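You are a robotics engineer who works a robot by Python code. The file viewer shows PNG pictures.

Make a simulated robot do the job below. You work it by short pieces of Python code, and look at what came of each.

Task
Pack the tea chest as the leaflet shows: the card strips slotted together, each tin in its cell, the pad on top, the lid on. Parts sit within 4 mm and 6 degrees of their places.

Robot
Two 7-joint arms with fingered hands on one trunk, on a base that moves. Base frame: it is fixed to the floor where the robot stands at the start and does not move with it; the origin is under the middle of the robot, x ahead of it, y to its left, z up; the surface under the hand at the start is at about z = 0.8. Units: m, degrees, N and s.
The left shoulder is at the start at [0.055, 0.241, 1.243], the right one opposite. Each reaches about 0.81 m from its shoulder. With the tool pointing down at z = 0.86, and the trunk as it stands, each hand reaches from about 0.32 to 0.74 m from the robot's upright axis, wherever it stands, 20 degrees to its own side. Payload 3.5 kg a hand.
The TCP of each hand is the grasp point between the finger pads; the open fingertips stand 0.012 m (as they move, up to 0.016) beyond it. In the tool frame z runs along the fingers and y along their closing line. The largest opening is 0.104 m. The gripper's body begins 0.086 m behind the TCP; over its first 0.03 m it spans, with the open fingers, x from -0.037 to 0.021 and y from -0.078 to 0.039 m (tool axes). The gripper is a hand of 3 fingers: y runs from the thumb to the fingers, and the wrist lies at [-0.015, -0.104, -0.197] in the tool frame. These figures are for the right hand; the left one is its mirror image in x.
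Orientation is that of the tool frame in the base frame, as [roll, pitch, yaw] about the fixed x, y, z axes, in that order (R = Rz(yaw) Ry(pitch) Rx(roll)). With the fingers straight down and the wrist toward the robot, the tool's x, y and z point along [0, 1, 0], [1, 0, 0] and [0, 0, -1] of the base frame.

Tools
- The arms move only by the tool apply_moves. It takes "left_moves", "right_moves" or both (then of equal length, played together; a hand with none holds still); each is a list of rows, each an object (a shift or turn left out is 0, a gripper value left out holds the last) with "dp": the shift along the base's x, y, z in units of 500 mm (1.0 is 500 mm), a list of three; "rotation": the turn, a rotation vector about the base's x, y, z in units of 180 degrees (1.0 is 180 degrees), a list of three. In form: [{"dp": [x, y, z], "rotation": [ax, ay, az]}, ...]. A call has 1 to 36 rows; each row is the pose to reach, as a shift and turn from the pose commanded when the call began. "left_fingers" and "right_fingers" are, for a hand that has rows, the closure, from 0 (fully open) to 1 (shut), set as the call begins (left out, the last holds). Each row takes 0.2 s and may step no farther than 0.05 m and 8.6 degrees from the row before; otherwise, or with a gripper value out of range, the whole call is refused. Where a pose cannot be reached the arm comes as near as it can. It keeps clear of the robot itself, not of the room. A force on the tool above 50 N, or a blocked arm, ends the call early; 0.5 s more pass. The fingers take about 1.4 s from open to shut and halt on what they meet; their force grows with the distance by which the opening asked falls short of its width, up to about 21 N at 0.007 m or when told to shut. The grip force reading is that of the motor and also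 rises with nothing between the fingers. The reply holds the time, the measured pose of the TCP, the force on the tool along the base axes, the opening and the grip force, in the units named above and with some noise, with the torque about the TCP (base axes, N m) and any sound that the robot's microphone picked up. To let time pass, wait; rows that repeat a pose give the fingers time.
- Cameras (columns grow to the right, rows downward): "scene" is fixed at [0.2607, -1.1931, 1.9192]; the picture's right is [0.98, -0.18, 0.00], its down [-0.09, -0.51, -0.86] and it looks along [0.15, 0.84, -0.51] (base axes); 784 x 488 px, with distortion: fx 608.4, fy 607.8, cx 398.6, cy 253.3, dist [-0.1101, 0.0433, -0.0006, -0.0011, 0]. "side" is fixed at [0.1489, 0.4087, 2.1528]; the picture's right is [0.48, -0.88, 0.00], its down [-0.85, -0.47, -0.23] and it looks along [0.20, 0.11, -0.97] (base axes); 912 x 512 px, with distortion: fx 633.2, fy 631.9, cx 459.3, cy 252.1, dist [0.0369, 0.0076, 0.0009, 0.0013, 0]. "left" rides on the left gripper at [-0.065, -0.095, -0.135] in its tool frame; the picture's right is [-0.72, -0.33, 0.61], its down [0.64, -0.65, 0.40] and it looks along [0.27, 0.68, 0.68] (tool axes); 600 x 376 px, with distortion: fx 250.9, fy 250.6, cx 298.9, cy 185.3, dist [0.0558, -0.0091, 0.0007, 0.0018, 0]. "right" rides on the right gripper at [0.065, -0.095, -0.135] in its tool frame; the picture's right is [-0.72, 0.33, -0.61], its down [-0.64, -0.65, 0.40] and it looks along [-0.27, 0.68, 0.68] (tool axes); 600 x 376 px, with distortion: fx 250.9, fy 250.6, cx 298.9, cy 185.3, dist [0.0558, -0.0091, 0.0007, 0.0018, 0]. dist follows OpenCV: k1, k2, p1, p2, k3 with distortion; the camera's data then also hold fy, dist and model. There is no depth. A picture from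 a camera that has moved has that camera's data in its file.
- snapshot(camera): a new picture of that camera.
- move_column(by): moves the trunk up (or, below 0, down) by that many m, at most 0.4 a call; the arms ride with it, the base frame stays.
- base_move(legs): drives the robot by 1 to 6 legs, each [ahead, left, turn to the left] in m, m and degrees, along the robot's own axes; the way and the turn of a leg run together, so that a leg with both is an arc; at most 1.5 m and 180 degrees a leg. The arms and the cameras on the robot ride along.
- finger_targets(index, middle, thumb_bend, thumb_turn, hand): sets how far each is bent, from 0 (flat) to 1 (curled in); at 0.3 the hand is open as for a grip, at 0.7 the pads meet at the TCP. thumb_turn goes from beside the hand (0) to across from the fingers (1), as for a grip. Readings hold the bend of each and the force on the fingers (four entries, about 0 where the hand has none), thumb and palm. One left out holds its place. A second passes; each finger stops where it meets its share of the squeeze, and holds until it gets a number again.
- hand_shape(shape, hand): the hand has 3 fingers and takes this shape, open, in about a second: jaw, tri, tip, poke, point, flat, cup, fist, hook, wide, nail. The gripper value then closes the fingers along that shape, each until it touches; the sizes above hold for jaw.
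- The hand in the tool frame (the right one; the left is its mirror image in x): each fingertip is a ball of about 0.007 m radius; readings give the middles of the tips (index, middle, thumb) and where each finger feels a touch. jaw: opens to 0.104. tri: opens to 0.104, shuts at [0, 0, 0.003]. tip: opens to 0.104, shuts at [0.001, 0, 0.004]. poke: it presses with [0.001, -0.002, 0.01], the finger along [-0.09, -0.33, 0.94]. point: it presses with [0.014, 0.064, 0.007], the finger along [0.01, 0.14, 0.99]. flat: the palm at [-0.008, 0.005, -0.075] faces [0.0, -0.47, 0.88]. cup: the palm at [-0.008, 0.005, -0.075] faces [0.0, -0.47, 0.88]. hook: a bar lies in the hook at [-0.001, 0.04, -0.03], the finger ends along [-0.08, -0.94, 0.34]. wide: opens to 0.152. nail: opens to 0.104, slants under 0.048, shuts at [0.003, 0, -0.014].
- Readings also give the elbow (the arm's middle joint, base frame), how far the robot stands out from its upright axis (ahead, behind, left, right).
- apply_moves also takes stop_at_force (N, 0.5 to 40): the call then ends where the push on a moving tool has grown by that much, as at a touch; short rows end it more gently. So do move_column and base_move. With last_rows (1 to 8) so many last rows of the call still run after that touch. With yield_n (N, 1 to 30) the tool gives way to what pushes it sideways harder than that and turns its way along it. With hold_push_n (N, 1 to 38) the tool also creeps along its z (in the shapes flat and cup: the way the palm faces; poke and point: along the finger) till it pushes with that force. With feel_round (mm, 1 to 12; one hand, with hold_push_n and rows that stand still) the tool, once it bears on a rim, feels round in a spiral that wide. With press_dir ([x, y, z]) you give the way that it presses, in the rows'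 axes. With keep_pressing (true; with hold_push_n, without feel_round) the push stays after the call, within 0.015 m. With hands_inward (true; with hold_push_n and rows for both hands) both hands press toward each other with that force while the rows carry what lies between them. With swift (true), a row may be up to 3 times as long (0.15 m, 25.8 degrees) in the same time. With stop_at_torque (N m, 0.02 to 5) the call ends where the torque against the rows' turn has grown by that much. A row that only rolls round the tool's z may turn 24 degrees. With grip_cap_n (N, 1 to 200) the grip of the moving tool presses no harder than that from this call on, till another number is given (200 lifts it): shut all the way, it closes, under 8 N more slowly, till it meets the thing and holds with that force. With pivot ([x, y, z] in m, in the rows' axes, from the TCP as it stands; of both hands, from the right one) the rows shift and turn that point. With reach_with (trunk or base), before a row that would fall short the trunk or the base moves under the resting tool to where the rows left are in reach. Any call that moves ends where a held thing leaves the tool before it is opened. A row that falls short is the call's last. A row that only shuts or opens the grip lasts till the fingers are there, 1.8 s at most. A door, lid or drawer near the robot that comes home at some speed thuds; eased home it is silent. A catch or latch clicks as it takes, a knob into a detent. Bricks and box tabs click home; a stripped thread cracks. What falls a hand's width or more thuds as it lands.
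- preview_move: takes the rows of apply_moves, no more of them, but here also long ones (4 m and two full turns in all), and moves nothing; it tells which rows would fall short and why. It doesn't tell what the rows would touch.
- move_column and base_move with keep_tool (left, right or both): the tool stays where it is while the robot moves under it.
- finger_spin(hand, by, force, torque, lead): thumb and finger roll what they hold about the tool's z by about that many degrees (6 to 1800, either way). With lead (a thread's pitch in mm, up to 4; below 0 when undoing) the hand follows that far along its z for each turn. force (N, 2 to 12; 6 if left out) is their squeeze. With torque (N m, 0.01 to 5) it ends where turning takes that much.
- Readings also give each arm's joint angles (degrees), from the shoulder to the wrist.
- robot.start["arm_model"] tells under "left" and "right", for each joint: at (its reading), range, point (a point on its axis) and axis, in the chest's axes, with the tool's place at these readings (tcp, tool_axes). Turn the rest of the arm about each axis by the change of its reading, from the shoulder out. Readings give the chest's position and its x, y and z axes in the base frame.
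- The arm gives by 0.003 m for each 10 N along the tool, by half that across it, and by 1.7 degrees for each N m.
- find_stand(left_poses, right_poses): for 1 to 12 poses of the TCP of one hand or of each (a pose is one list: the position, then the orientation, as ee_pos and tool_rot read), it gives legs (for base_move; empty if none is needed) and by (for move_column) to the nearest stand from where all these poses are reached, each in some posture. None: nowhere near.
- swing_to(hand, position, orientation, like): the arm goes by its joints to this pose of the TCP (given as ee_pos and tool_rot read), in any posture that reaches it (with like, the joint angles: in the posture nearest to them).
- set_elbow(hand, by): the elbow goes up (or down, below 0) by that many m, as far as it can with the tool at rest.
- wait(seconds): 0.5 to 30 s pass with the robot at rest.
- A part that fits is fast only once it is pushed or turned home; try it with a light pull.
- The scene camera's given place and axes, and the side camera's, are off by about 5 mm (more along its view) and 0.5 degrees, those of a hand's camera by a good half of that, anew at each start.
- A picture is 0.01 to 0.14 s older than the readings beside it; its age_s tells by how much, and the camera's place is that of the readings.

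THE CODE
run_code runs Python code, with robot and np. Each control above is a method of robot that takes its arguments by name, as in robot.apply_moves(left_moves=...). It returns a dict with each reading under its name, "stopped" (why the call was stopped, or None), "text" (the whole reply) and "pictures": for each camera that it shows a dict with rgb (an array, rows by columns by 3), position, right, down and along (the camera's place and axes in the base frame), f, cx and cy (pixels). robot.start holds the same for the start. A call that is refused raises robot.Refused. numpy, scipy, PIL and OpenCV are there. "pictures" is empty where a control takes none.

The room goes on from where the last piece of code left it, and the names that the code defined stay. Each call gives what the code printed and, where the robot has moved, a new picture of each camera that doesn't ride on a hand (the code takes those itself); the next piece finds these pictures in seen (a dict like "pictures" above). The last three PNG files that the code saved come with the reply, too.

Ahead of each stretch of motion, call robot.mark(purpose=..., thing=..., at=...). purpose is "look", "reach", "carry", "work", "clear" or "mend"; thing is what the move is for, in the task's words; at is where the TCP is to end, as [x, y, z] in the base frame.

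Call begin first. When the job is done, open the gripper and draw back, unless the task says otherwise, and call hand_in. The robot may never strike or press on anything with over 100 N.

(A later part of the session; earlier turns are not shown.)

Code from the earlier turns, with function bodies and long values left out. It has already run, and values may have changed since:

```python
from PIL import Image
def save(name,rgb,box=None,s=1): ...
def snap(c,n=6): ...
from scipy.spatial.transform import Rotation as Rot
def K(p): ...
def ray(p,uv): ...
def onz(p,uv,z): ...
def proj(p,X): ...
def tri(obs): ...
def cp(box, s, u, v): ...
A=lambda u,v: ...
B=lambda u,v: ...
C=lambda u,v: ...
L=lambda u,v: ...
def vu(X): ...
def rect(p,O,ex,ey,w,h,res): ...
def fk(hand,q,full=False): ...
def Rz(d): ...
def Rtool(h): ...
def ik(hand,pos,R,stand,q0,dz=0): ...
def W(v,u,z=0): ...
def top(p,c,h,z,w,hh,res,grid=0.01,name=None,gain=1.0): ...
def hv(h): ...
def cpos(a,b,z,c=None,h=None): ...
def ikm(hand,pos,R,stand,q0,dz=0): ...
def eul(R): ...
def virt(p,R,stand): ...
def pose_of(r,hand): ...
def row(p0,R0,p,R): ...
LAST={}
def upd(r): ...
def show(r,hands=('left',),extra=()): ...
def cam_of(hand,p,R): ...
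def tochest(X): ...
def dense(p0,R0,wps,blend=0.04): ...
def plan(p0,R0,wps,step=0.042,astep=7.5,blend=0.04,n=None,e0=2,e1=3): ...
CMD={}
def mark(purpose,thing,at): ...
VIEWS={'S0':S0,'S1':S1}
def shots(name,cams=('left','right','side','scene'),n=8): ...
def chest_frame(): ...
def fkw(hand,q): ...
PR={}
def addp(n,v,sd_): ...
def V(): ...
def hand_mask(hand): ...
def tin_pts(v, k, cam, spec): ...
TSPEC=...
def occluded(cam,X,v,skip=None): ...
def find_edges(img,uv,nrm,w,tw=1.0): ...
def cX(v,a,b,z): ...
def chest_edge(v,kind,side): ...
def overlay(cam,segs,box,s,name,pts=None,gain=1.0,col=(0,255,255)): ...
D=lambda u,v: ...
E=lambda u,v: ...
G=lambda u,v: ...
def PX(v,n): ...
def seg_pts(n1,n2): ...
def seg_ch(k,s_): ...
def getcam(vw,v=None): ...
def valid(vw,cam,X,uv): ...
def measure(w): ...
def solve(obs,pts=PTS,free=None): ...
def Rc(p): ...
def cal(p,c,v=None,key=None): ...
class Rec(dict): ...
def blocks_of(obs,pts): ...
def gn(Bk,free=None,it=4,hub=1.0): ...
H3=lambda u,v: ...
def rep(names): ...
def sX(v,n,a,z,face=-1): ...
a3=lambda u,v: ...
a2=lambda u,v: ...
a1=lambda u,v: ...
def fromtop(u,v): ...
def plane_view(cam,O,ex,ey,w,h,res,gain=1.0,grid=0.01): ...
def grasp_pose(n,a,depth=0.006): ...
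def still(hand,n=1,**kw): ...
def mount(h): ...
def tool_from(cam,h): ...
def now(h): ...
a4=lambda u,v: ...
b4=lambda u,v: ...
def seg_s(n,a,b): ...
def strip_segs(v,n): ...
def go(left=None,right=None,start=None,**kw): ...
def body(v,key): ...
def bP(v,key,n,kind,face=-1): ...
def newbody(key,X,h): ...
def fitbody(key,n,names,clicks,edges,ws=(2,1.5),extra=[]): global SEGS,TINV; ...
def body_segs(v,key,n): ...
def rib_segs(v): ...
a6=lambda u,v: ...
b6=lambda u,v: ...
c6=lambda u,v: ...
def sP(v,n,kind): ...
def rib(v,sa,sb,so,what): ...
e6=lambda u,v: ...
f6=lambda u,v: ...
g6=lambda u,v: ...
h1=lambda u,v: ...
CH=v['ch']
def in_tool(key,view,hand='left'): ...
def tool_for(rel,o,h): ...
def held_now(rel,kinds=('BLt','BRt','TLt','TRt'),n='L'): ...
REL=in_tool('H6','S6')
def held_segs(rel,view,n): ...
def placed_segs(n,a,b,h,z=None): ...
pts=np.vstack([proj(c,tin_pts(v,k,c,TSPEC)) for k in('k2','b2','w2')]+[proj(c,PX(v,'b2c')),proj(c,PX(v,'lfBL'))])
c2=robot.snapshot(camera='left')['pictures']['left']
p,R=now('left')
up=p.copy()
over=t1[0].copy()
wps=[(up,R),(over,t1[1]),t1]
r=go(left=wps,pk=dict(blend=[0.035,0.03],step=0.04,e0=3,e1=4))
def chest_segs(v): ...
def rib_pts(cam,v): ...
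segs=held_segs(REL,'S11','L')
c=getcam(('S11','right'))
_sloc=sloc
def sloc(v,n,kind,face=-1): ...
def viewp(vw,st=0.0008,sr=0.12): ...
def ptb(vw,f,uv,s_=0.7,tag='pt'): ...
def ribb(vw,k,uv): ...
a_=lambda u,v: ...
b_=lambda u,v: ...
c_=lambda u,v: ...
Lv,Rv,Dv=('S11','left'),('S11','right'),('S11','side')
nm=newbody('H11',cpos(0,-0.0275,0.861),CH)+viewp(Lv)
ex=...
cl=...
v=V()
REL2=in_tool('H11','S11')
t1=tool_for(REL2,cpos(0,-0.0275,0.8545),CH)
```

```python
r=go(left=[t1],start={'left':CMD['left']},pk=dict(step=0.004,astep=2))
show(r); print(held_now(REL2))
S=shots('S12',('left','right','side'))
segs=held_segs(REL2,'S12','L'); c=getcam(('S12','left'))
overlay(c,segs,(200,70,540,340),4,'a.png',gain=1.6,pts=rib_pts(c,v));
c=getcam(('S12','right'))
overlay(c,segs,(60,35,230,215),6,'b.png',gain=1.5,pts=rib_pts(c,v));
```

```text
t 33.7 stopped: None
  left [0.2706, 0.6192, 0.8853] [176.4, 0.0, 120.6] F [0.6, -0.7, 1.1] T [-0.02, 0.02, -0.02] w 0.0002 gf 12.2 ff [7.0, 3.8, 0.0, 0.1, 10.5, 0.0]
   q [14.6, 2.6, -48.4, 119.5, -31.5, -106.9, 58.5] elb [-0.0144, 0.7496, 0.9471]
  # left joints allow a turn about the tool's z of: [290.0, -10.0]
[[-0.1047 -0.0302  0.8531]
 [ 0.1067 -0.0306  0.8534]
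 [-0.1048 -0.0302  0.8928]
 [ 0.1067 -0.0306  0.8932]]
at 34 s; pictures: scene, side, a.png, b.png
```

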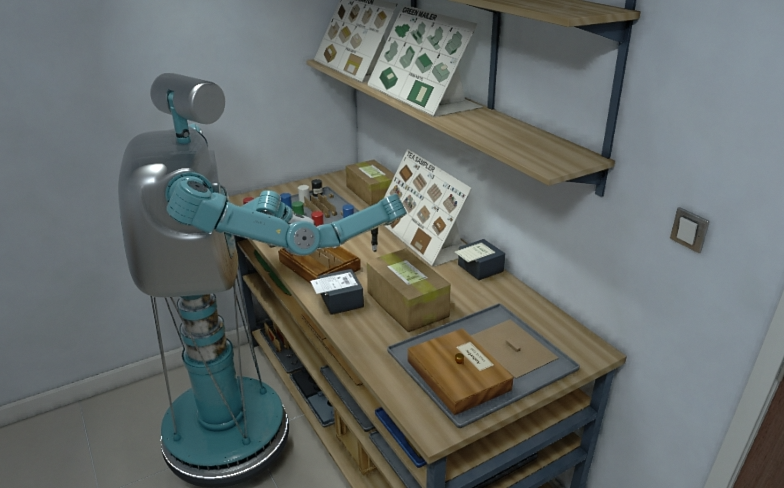

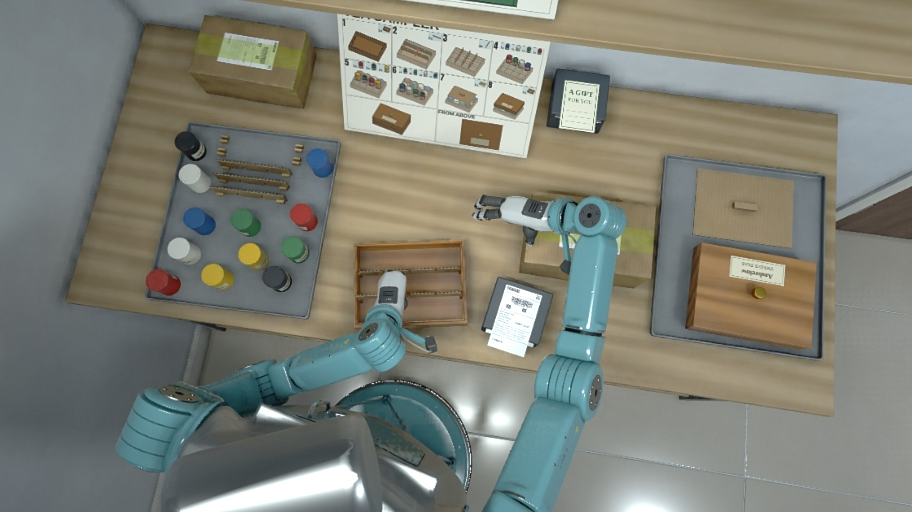

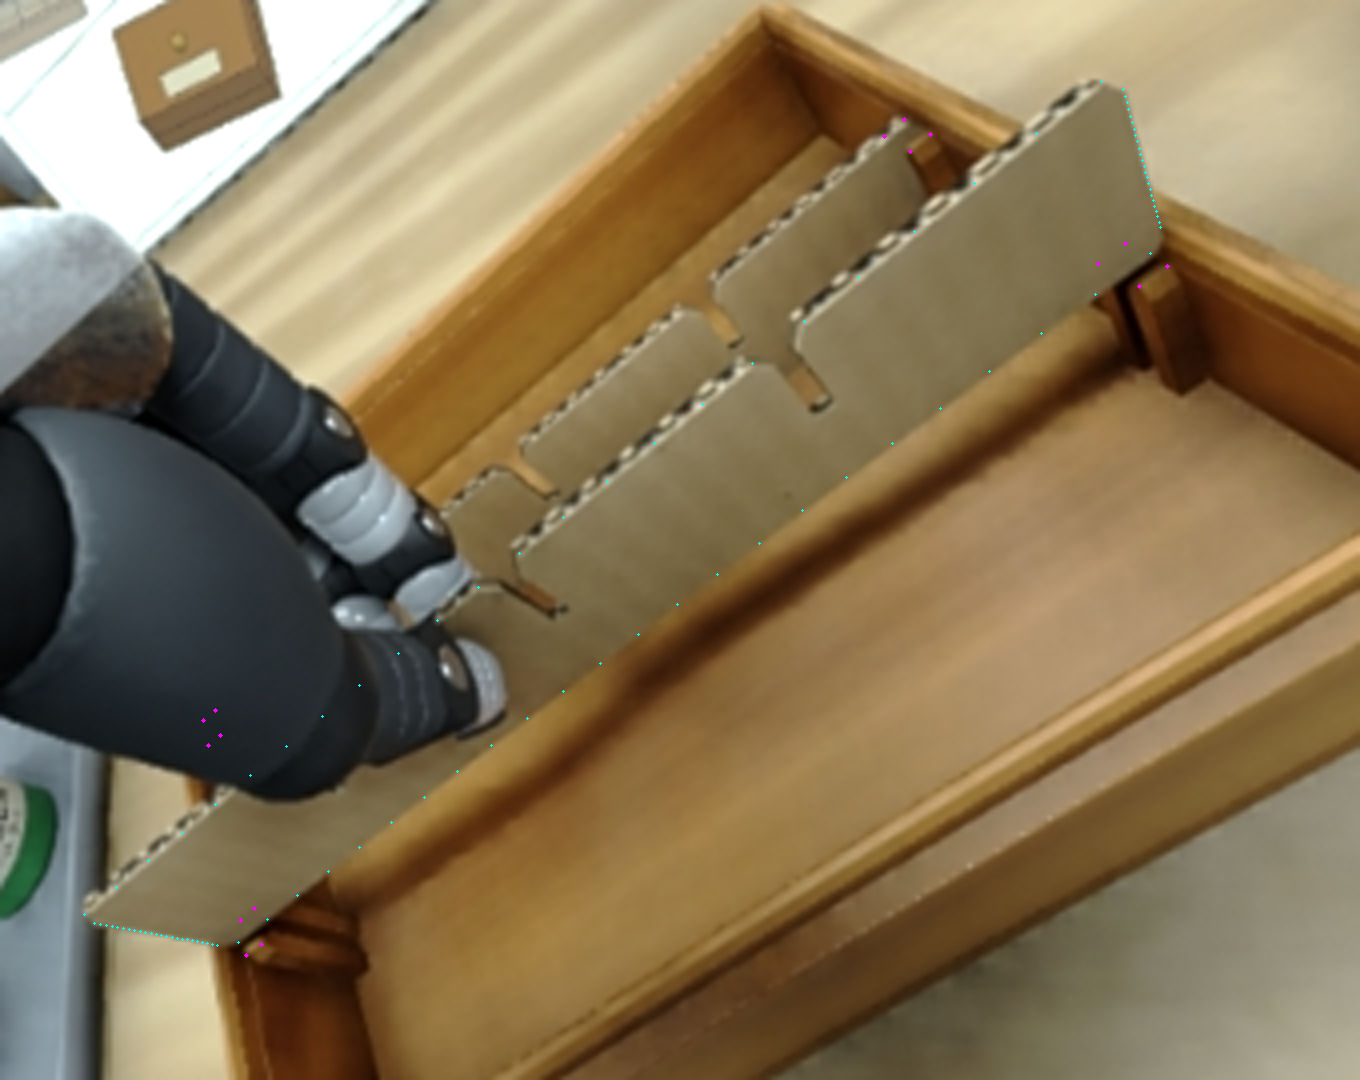

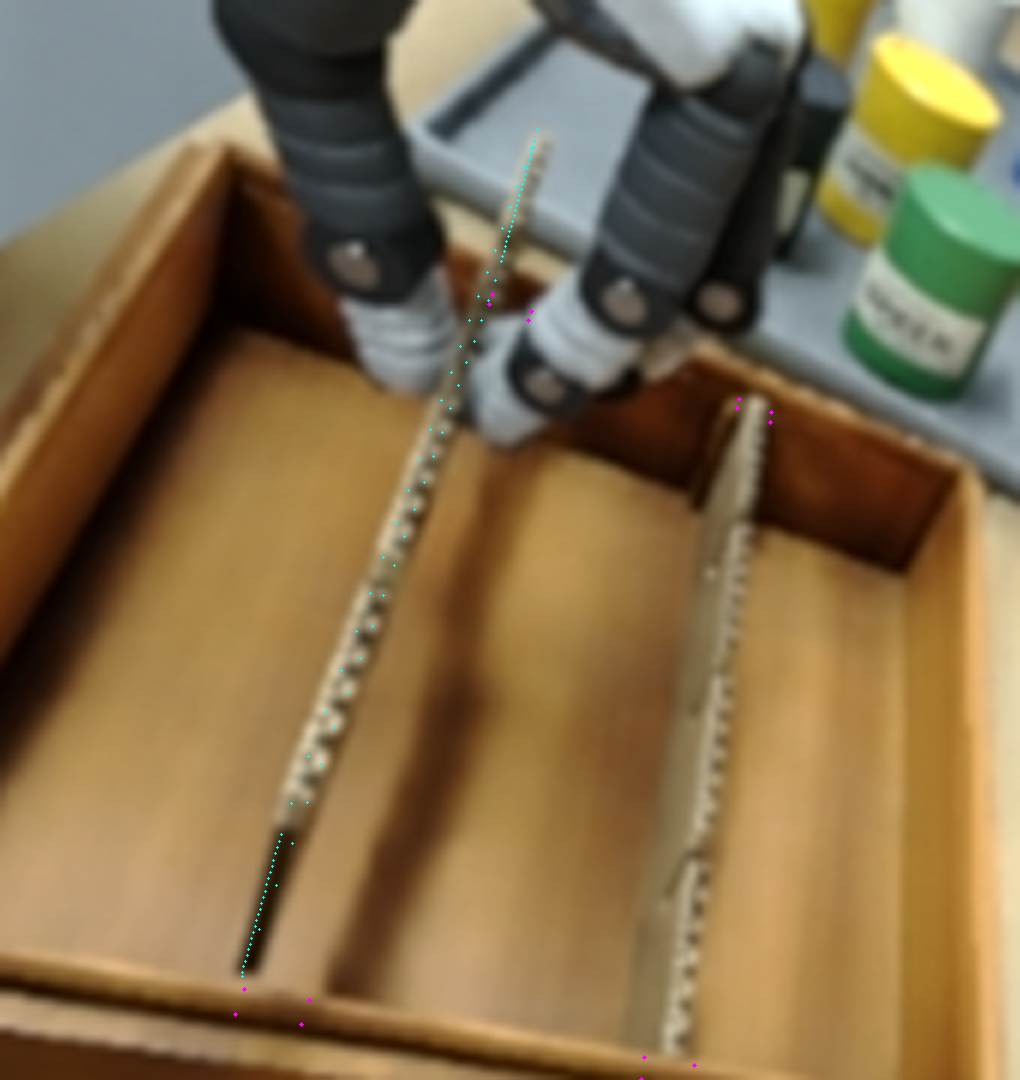

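```python
t1=tool_for(REL2,cpos(0,-0.0272,0.851),CH); t2=tool_for(REL2,cpos(0,-0.0272,v['cfz']-0.004),CH)
r=go(left=[t1,t2],pk=dict(step=0.004,astep=2,blend=0.001,e0=1,e1=1),stop_at_force=7)
show(r); print(held_now(REL2))
S=shots('S13',('left','right','side'))
segs=placed_segs('L',0,-0.0275,CH); c=getcam(('S13','left'))
overlay(c,segs,(200,70,540,340),4,'a.png',gain=1.6,pts=rib_pts(c,v));
c=getcam(('S13','right'))
overlay(c,segs,(60,35,230,215),6,'b.png',gain=1.5,pts=rib_pts(c,v));
```

```text
t 36.2 stopped: stopped in row 10 (left hand): the force on the tool changed by as much as was asked; the commanded pose now lies on the row's line, as far along as the tool got
  left [0.2737, 0.6215, 0.8589] [176.3, 0.0, 120.6] F [-0.9, -0.1, 1.6] T [0.0, -0.03, -0.01] w 0.0002 gf 11.7 ff [7.6, 4.0, 0.1, 0.0, 11.6, 0.0]
   q [12.8, 3.8, -47.9, 115.9, -31.2, -101.7, 60.9] elb [-0.0206, 0.7527, 0.9414]
  # left joints allow a turn about the tool's z of: [280.0, -10.0]
  # stopped in row 10 (left hand): the force on the tool changed by as much as was asked; the commanded pose now lies on the row's line, as far along as the tool got
[[-0.1057 -0.0273  0.8273]
 [ 0.1057 -0.0274  0.8275]
 [-0.1058 -0.0273  0.8671]
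 [ 0.1057 -0.0274  0.8673]]
at 36 s; pictures: scene, side, a.png, b.png
```

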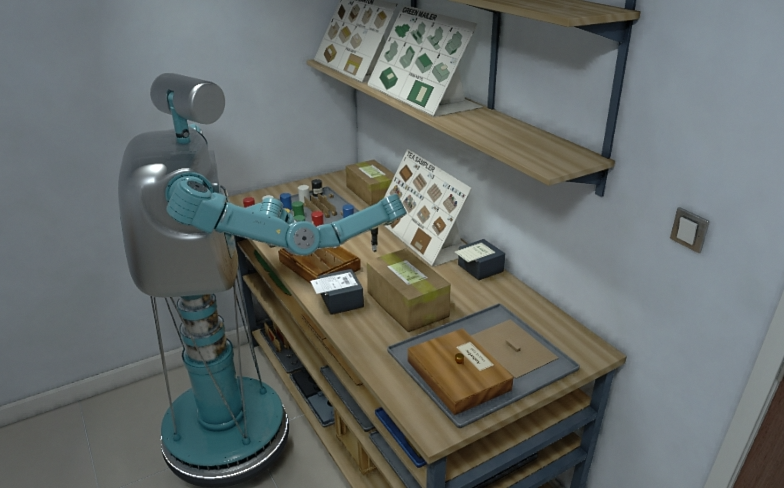

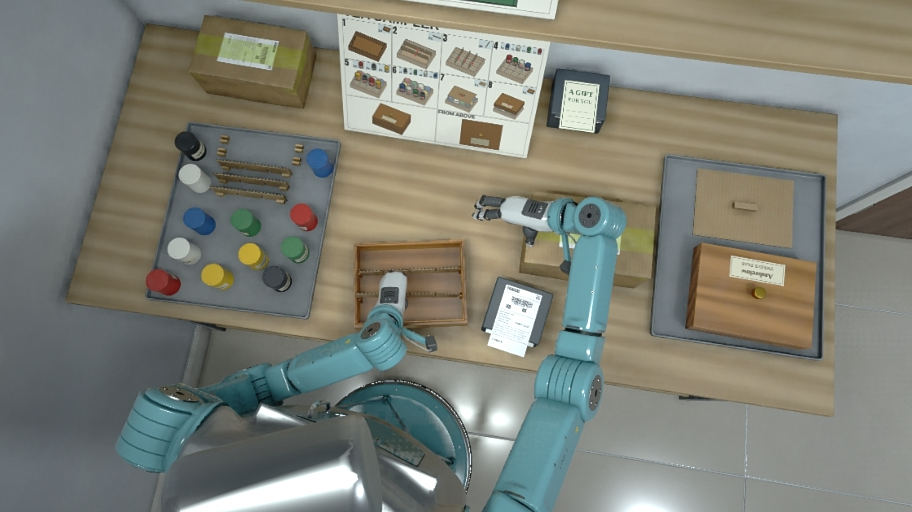

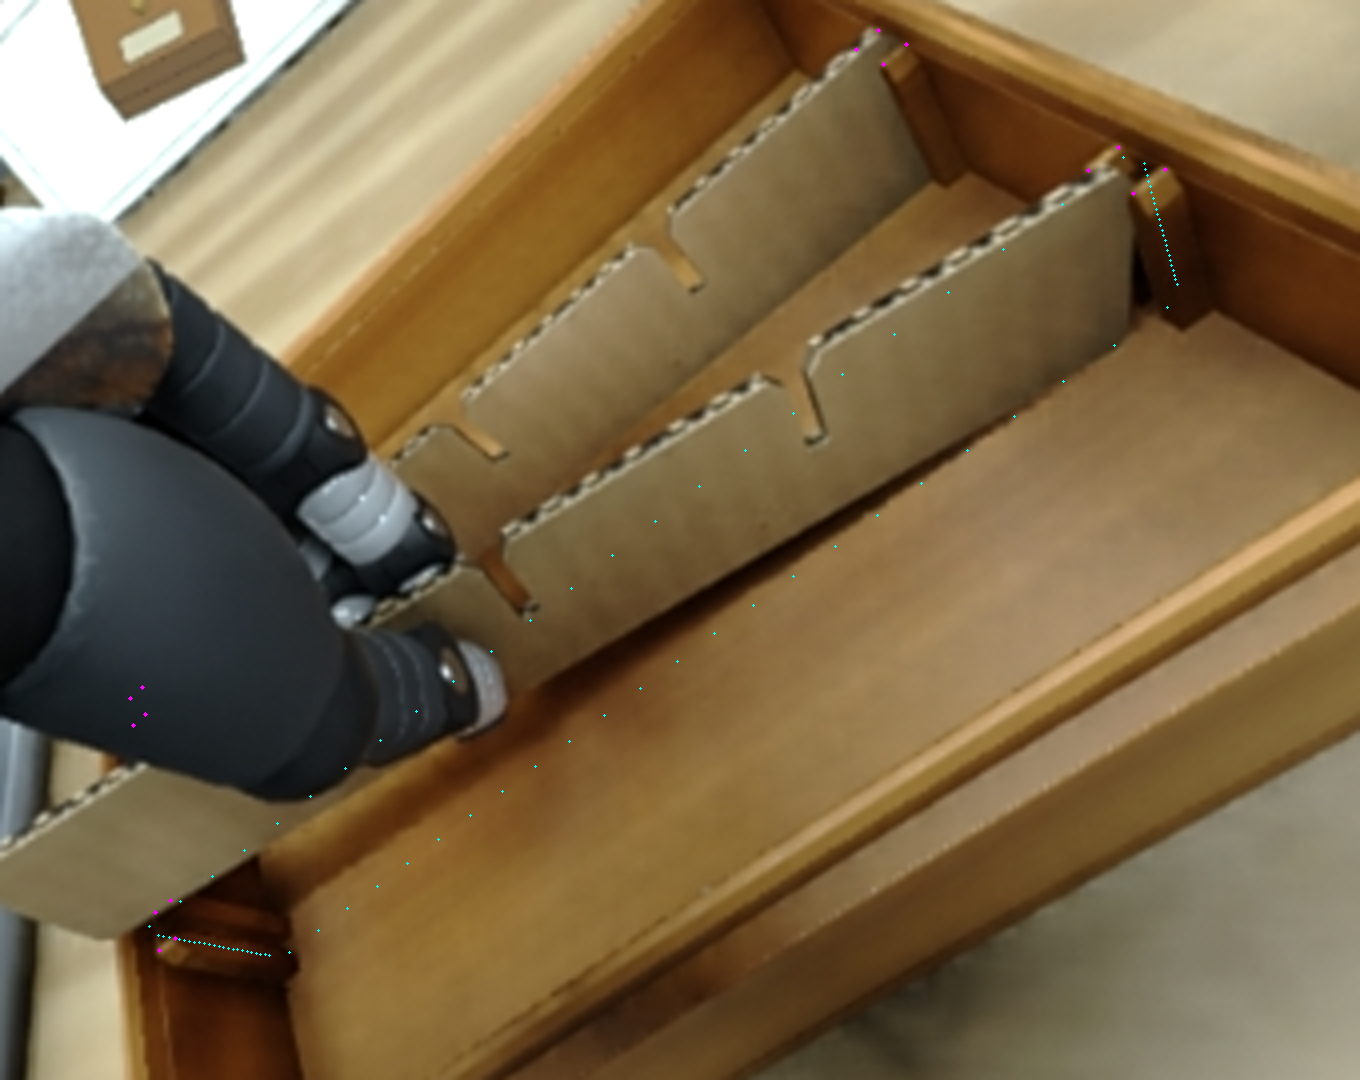

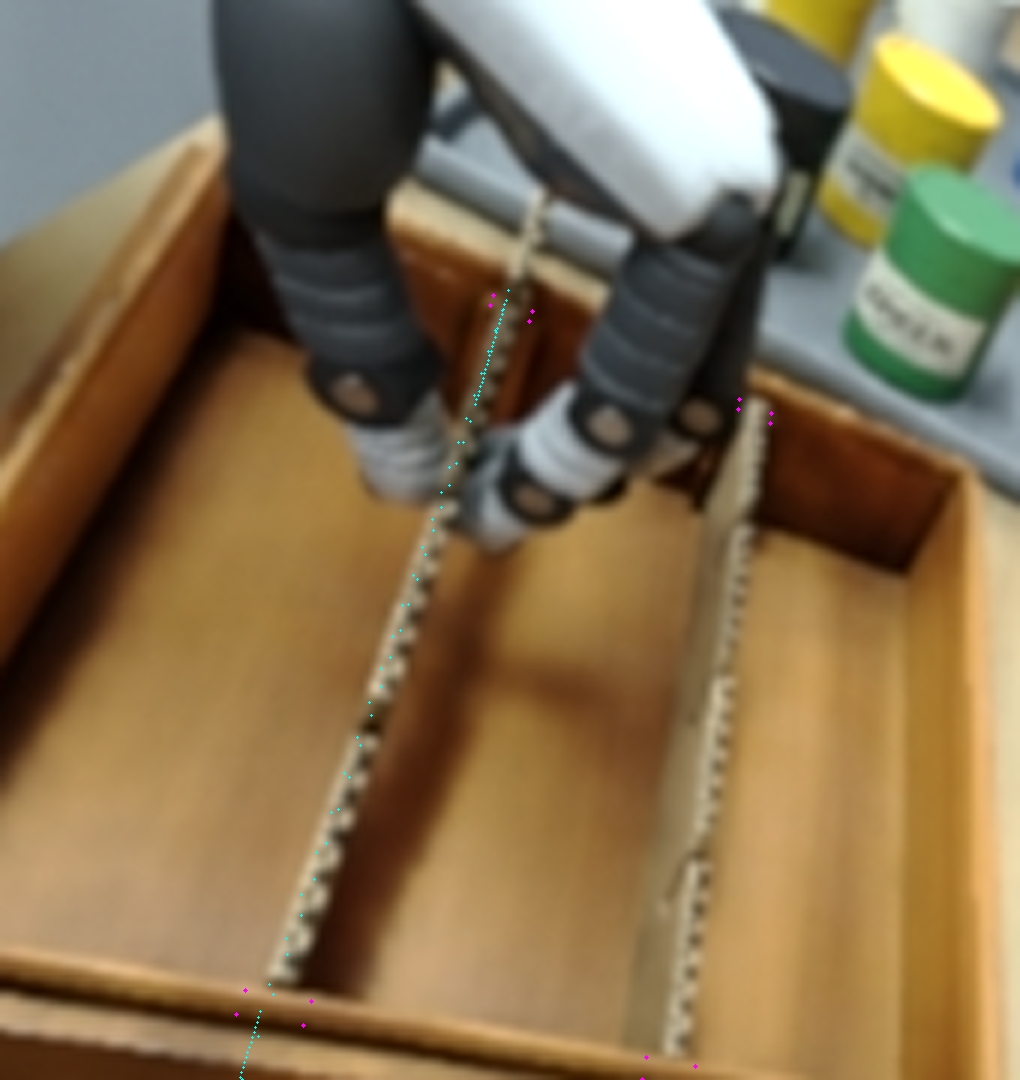

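```python
def cmp(cams,box,s,name,gain=1.8,segs=[]):
    Image.fromarray(np.hstack([overlay(c,segs,box,s,None,gain=gain) for c in cams])).save(name)
lip=[chest_edge(v,'it','L'),chest_edge(v,'it','R')]
cmp([getcam(('S7','left')),getcam(('S12','left')),getcam(('S13','left'))],(215,270,285,340),7,'a.png',2.0,lip)
overlay(getcam(('S13','left')),[],(170,80,520,340),4,'b.png',gain=1.6);
cmp([getcam(('S7','left')),getcam(('S12','left')),getcam(('S13','left'))],(455,90,525,160),7,'c.png',1.8,lip)
```

```text
at 36 s; pictures: a.png, b.png, c.png
```

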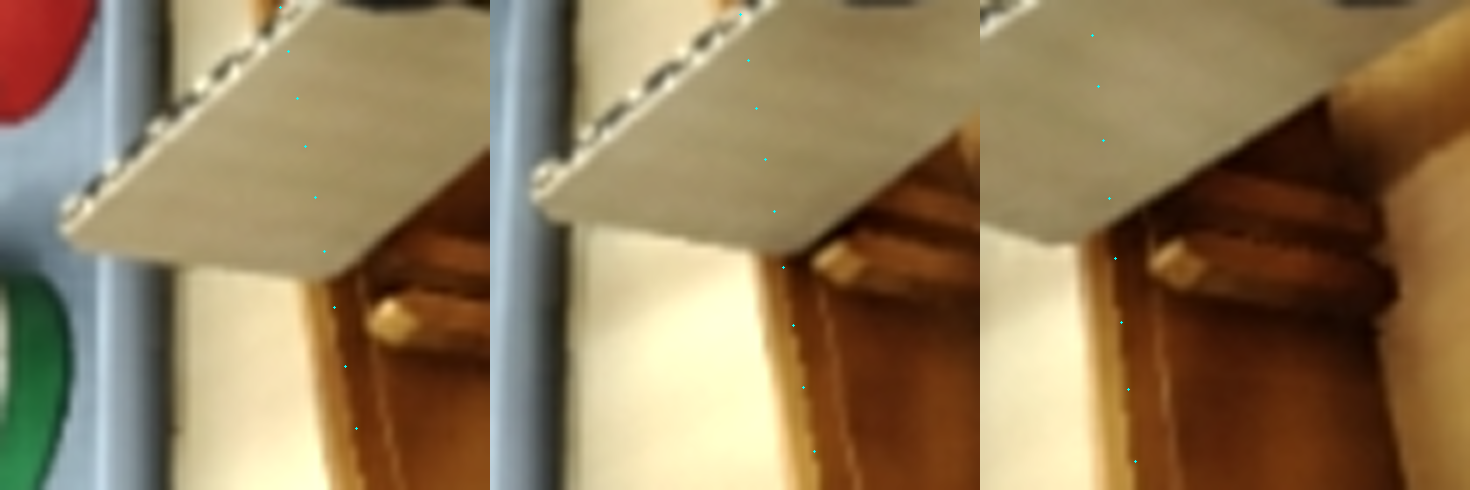

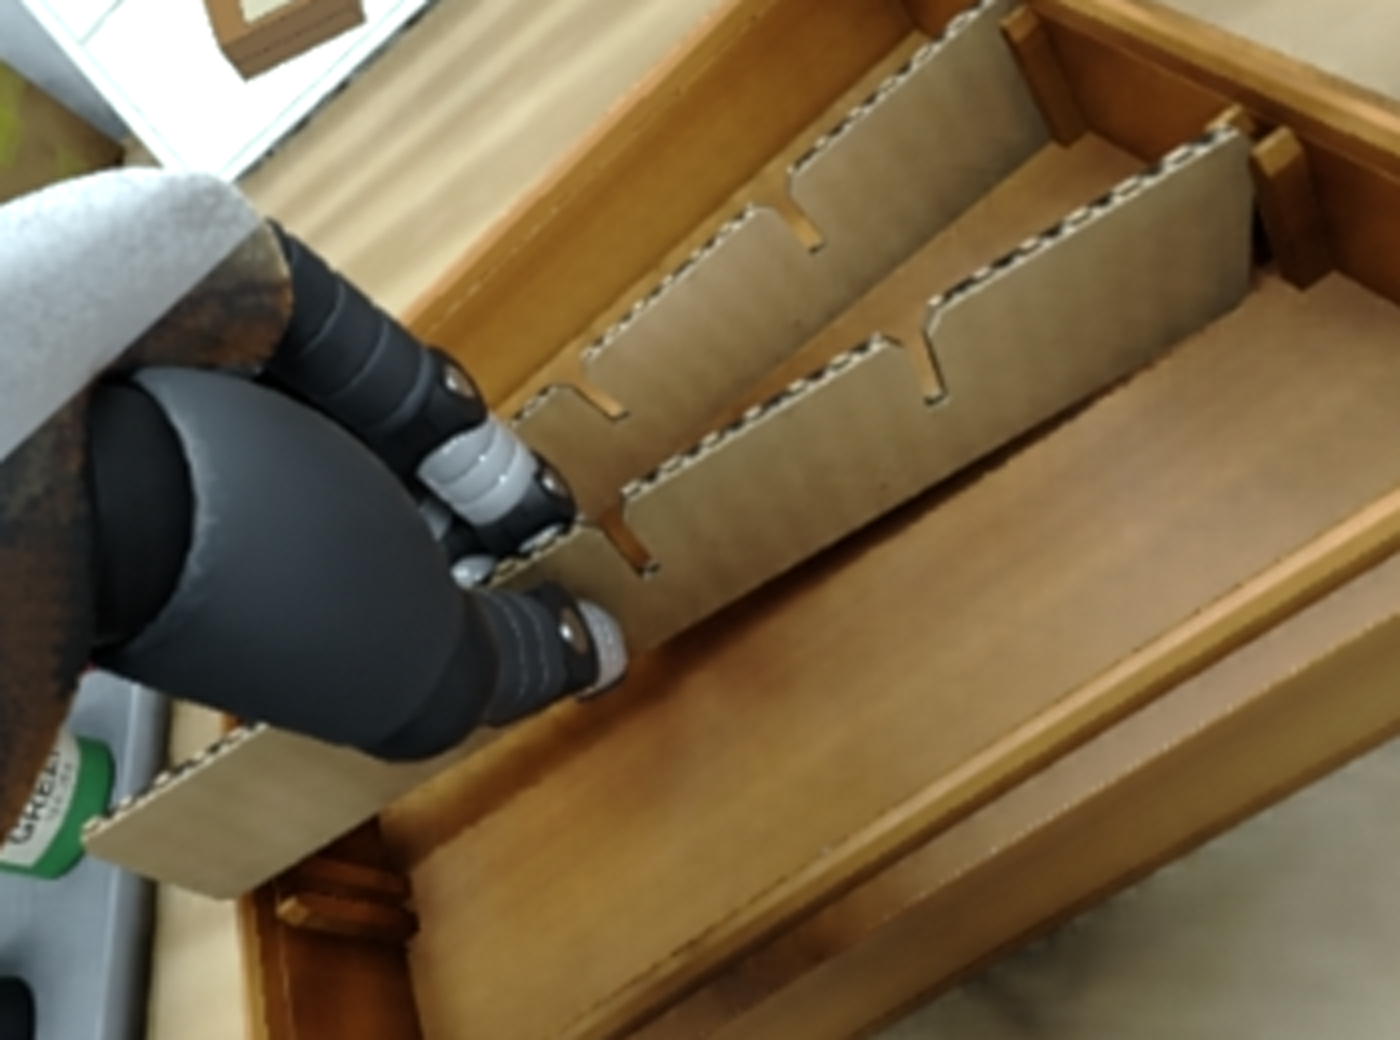

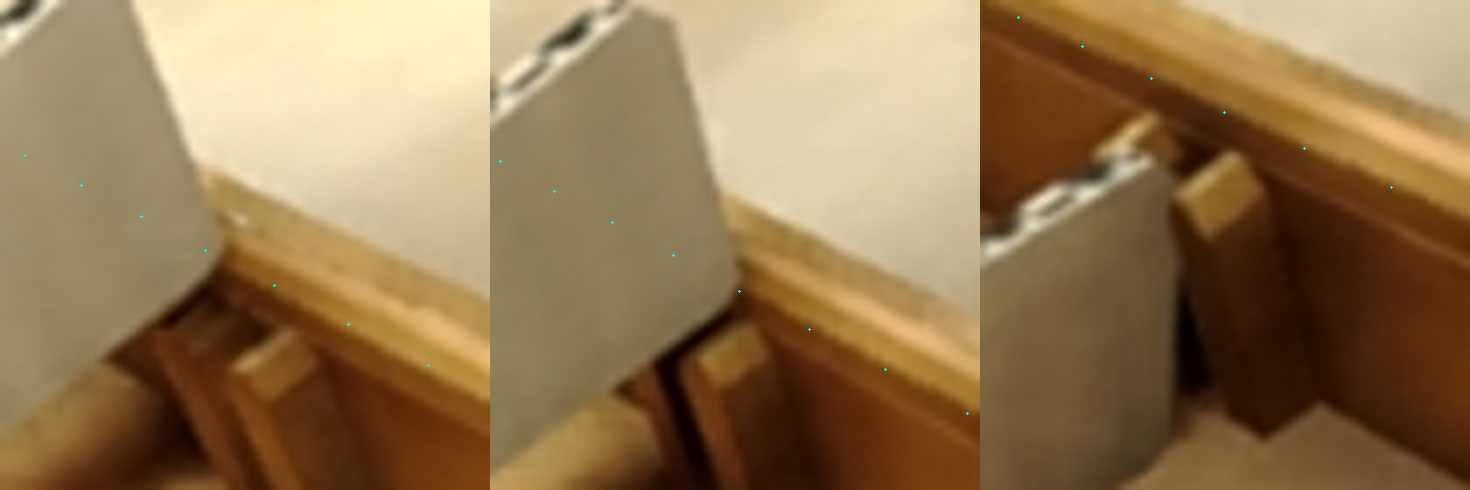

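```python
a_=lambda u,v:cp((170,80),4,u,v)
Lv,Rv,Dv=('S13','left'),('S13','right'),('S13','side')
nm=newbody('H13',cpos(-0.007,-0.0275,0.833),CH)+viewp(Lv); PR['H13Ry'][:2]=[11,11]
ex=[ribb(Lv,k,a_(*uv)) for k,uv in [((1,-1,-1,'ri'),(1254,150)),((1,-1,-1,'rw'),(1286,127)),((1,-1,-1,'fif'),(1304,288)),((1,-1,-1,'fwf'),(1334,270)),((1,-1,1,'rw'),(1238,105)),((1,1,-1,'ri'),(1003,25)),((1,1,-1,'rw'),(1026,6)),((1,1,-1,'fif'),(1066,148)),((-1,-1,-1,'ri'),(294,899)),((-1,-1,-1,'rw'),(279,911))]]+[ptb(Lv,lambda v:cX(v,v['cia'],v['cib'],v['cfz']),a_(918,31))]
cl=[(Lv,k,a_(*uv),0.7) for k,uv in [('TRt',(1238,131)),('TRe',(1252,146)),('BRt',(1236,310)),(1,(936,404)),((1,1),(937,308)),((1,-1),(887,340)),(0,(650,573)),((0,1),(630,499)),('TLt',(88,835)),('TLe',(85,850)),('BLe',(208,896)),('BLt',(226,899))]]
cl+=[(Rv,'TLc',b_(541,192),0.8)]
Bx=fitbody('H13','L',nm,cl,[(Lv,'BLt','BRt',0.02,0.8,-1),(Lv,'TRe','BRe',0.3,0.9,-1),(Lv,'TLe','BLe',0.4,0.9,-1),(Rv,'TLt','TRt',0.5,0.95,-1)],extra=ex)
v=V(); print(tochest([bP(v,'H13','L',k,0) for k in('BLt','BRt','TLt','TRt','TRe')]))
def in_tool(key,view,hand='left'):
    """pose of the held body in the tool frame, both as seen by the hand's camera"""
    o,Rb=body(V(),key); p,R=true_tool(view,hand); return R.T@(o-p),R.T@Rb
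def true_tool(view,hand='left'):
    c=getcam((view,hand)); c0=cal(VIEWS[view][hand],hand); p,R=tool_from(VIEWS[view][hand],hand)
    dR=Rc(c).T@Rc(c0); return c['position']+dR@(p-c0['position']),dR@R
REL2=in_tool('H13','S13')
def tool_for(rel,o,h,tip=0): Rb=Rz(h-90)@Rot.from_euler('y',tip,degrees=True).as_matrix(); R=Rb@rel[1].T; return np.array(o)-R@rel[0],R
t1=tool_for(REL2,cpos(-0.0003,-0.0275,0.854),CH,2.0); print(t1[0]-true_tool('S13')[0],eul(t1[1]),true_tool('S13')[0]-now('left')[0])
go(left=[t1],preview=True)
```

```text
click (('S13', 'left'), 1) [ 0.9 -1.8]
  click (('S13', 'left'), (1, 1)) [1.7 0.2]
  click (('S13', 'left'), 'TLt') [-3.3  1. ]
  click (('S13', 'left'), 'BLt') [2.1 0. ]
  click (('S13', 'right'), 'TLc') [  4.1 -11.2]
  edges [('left', 21, 0.02), ('left', 40, 0.15), ('left', 36, 0.16), ('right', 39, 0.24)]
   H13X 0.2794±0.0002; H13Y 0.6121±0.0002; H13Z 0.8337±0.0003; H13H 31.5024±0.1222; H13Rx -0.8294±0.3247; H13Ry 12.5524±0.1883; S13left_tx 0.0003±0.0004; S13left_rx 0.0344±0.0964; S13left_ty 0.0000±0.0004; S13left_ry -0.0690±0.0994; S13left_tz 0.0003±0.0003; S13left_rz -0.0337±0.0797
[[-0.1104 -0.028   0.8567]
 [ 0.0959 -0.0278  0.8107]
 [-0.1018 -0.0274  0.8955]
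 [ 0.1046 -0.0273  0.8495]
 [ 0.1059 -0.0273  0.845 ]]
[ 0.0014 -0.002   0.0177] [175.26323552925422, 10.514678199246235, 120.43896378390097] [ 0.0003  0.0001 -0.0002]
4 rows every row is in reach
left fingertips at the last pose, as now bent (base frame): [[0.284, 0.617, 0.874], [0.276, 0.633, 0.872], [0.27, 0.617, 0.872]]
at 36 s; pictures: scene, side
```

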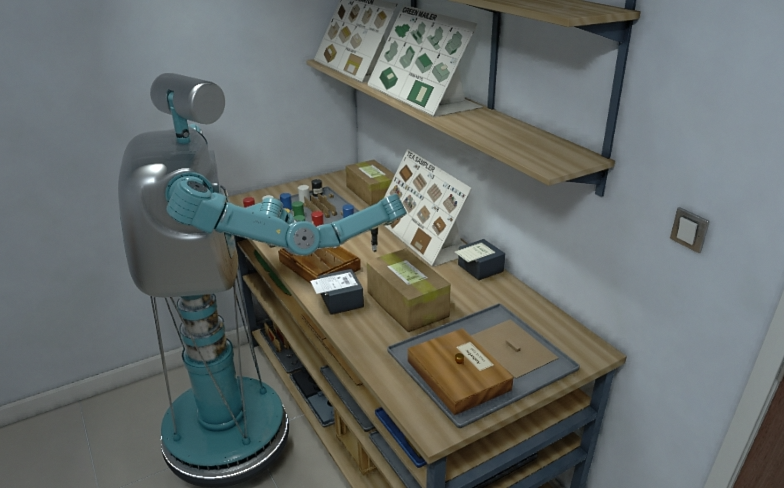

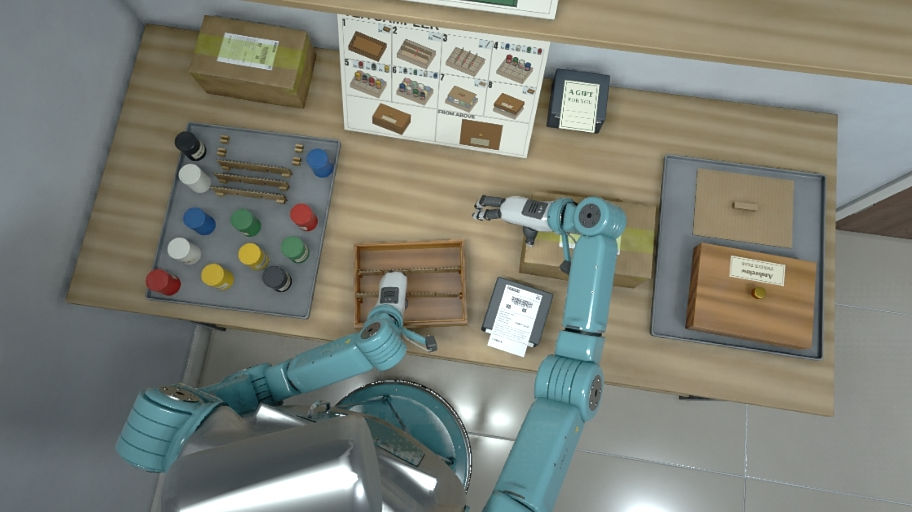

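```python
t1=tool_for(REL2,cpos(0.0002,-0.0275,0.8553),CH,2.0)
mark('mend','long card strip',t1[0])
r=go(left=[t1],start={'left':true_tool('S13')},pk=dict(step=0.006,astep=2.5),grip_cap_n=200)
show(r); print(held_now(REL2))
S=shots('S14',('left','right','side'))
v=V(); segs=held_segs(REL2,'S14','L'); c=getcam(('S14','left'))
overlay(c,segs,(170,60,540,350),4,'a.png',gain=1.6,pts=rib_pts(c,v));
c=getcam(('S14','right'))
overlay(c,segs,(60,35,230,215),6,'b.png',gain=1.5,pts=rib_pts(c,v));
```

```text
t 38.1 stopped: None
  left [0.2755, 0.6198, 0.8767] [175.5, 10.5, 120.7] F [-0.5, -0.4, -0.2] T [-0.01, -0.02, 0.01] w 0.0002 gf 21.4 ff [11.1, 8.4, 0.0, 0.0, 19.5, 0.1]
   q [8.8, 6.5, -45.1, 123.4, -28.5, -95.5, 64.7] elb [-0.0468, 0.7683, 0.9395]
  # left joints allow a turn about the tool's z of: [340.0, -20.0]
[[-0.1049 -0.0285  0.8579]
 [ 0.1064 -0.027   0.8505]
 [-0.1035 -0.0283  0.8976]
 [ 0.1078 -0.0268  0.8902]]
at 38 s; pictures: scene, side, a.png, b.png
```

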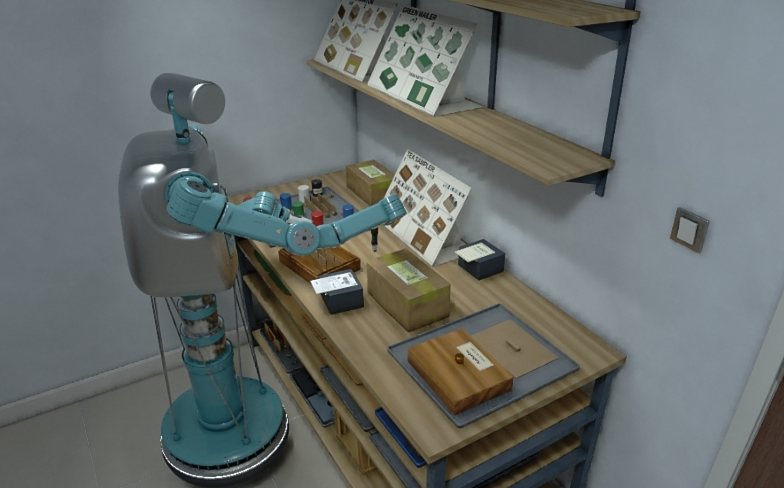

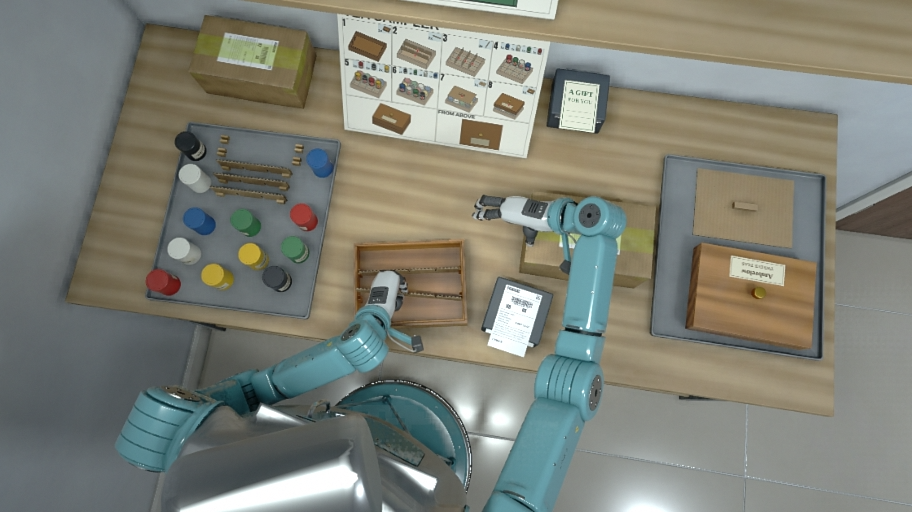

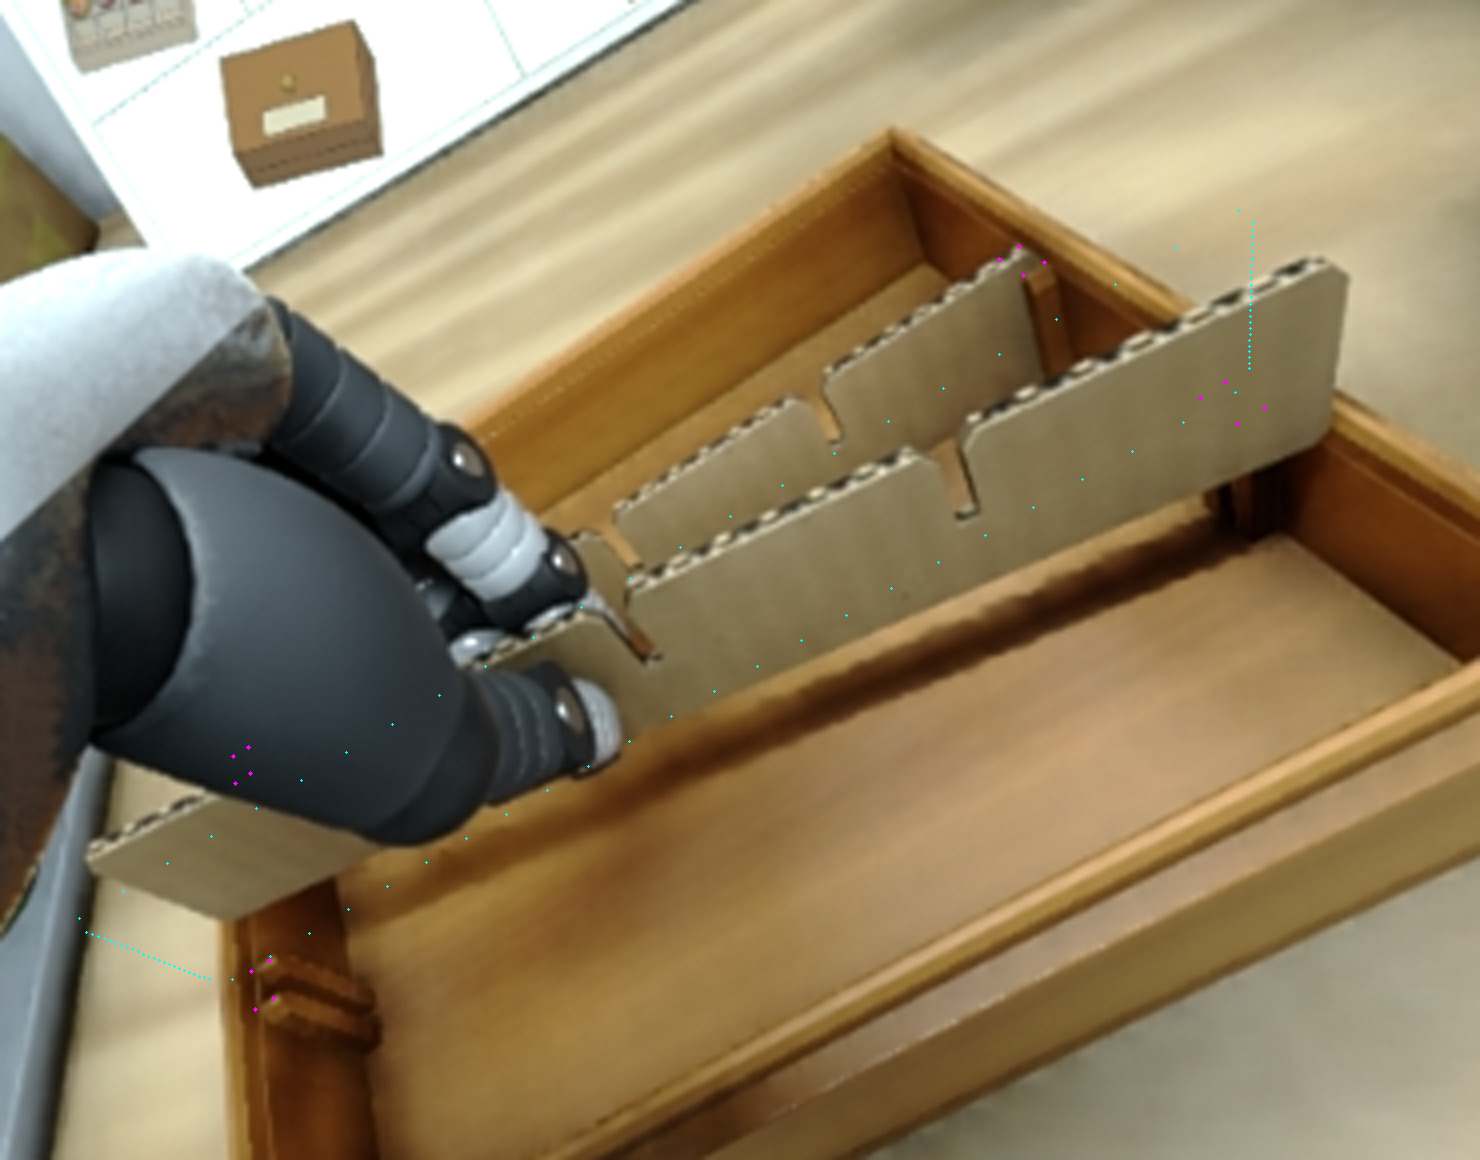

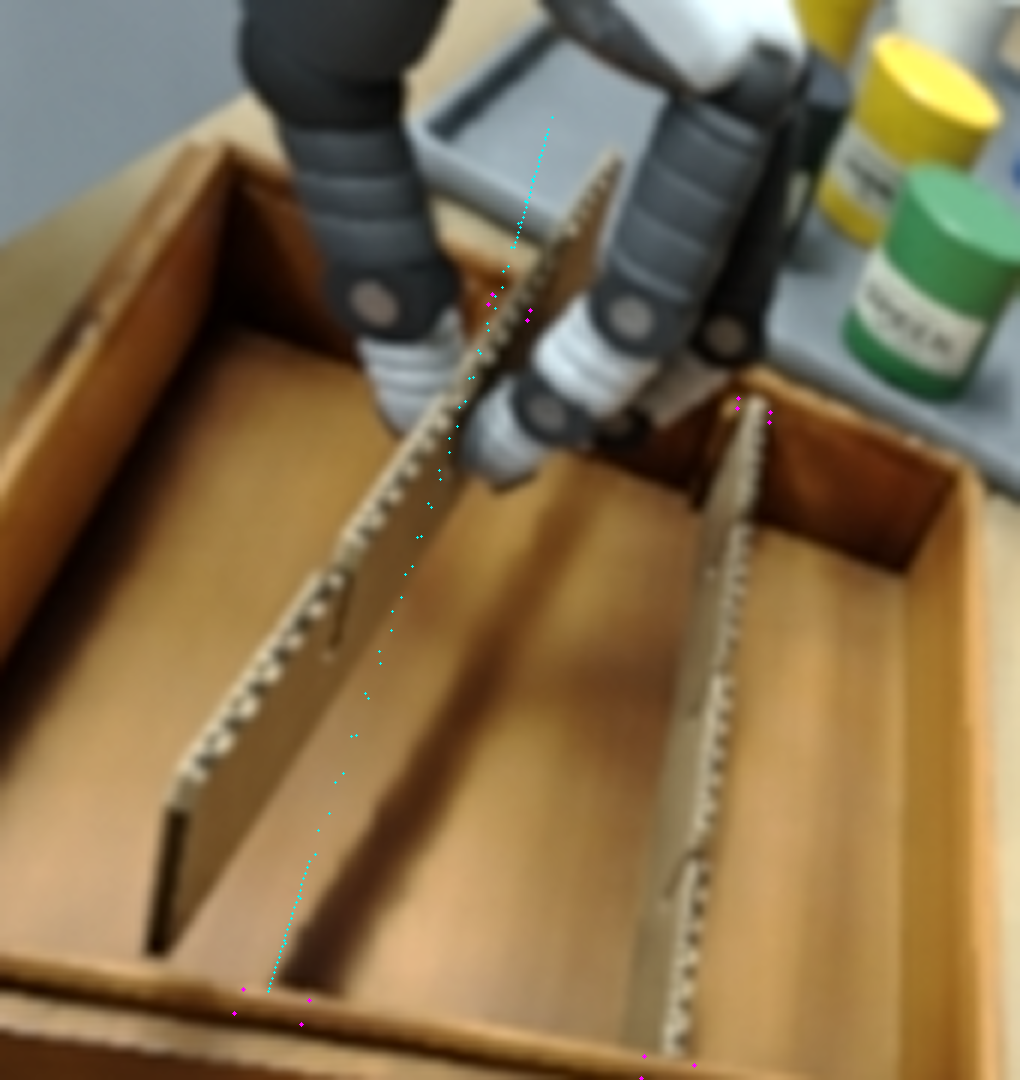

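```python
a_=lambda u,v:cp((170,60),4,u,v)
Lv,Rv,Dv=('S14','left'),('S14','right'),('S14','side')
nm=newbody('H14',cpos(0,-0.0275,0.856),CH-8)+viewp(Lv)
ex=[ribb(Lv,k,a_(*uv)) for k,uv in [((1,1,-1,'ri'),(1027,276)),((1,1,-1,'rw'),(1048,263)),((1,-1,-1,'fwf'),(1282,533)),((-1,-1,1,'ri'),(275,957)),((-1,-1,1,'rw'),(258,968)),((-1,-1,-1,'ri'),(280,997)),((-1,-1,-1,'rw'),(262,1008))]]+[ptb(Lv,lambda v:cX(v,v['cia'],v['cib'],v['cfz']),a_(926,264))]
cl=[(Lv,k,a_(*uv),0.7) for k,uv in [('TRt',(1330,265)),('TRe',(1349,279)),('BRt',(1317,445)),(1,(967,517)),((1,1),(977,420)),((1,-1),(917,456)),(0,(654,661)),((0,1),(636,586)),('TLe',(90,872)),('BLe',(222,918))]]
cl+=[(Rv,k,b_(*uv),0.7) for k,uv in [('TLc',(612,150)),('BRe0',(156,952)),('TRe0',(175,812))]]
Bx=fitbody('H14','L',nm,cl,[(Lv,'BLt','BRt',0.02,0.98,-1),(Lv,'TRe','BRe',0.1,0.8,-1),(Lv,'TLe','BLe',0.2,0.9,-1),(Rv,'BLt','BRt',0.55,0.97,1)],extra=ex)
v=V(); print(tochest([bP(v,'H14','L',k,0) for k in('BLt','BRt','TLt','TRt')]))
REL2=in_tool('H14','S14'); print(REL2[0],Rot.from_matrix(REL2[1]@np.diag([-1,1,-1.])).as_euler('xyz',degrees=True))
t1=tool_for(REL2,cpos(0.0005,-0.0275,0.861),CH,1.0); print(t1[0]-true_tool('S14')[0],eul(t1[1]),true_tool('S14')[0]-now('left')[0]); print(LAST['left_fingertips'])
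go(left=[t1],preview=True)
```

```text
click (('S14', 'left'), 'BRt') [-2.1  0. ]
  click (('S14', 'left'), (1, 1)) [0.8 3.3]
  click (('S14', 'left'), (0, 1)) [-0.7  2.5]
  click (('S14', 'left'), 'BLe') [-4.2  0. ]
  edges [('left', 20, 0.03), ('left', 37, 0.09), ('left', 40, 0.04), ('right', 37, 0.03)]
   H14X 0.2822±0.0002; H14Y 0.6052±0.0002; H14Z 0.8552±0.0003; H14H 24.3285±0.0966; H14Rx 1.1197±0.3191; H14Ry 1.6552±0.1736; S14left_tx -0.0009±0.0004; S14left_rx -0.0210±0.0977; S14left_ty -0.0002±0.0004; S14left_ry -0.1048±0.0935; S14left_tz -0.0004±0.0003; S14left_rz -0.0770±0.0788
[[-0.1048 -0.0163  0.8583]
 [ 0.105  -0.0421  0.8522]
 [-0.1038 -0.0172  0.898 ]
 [ 0.106  -0.043   0.8919]]
[-0.012  -0.0025  0.0254] [ 4.6886 11.5111  7.7379]
[ 0.0002 -0.0001  0.0056] [176.69952286955154, 11.017432919003438, 128.26622136989124] [-0.0003  0.0008  0.0009]
[[-0.008, 0.0045, 0.0038], [0.0095, 0.0089, 0.0037], [0.0009, -0.0053, 0.0026]]
3 rows every row is in reach
left fingertips at the last pose, as now bent (base frame): [[0.284, 0.616, 0.882], [0.276, 0.632, 0.879], [0.27, 0.617, 0.881]]
at 38 s; pictures: scene, side
```

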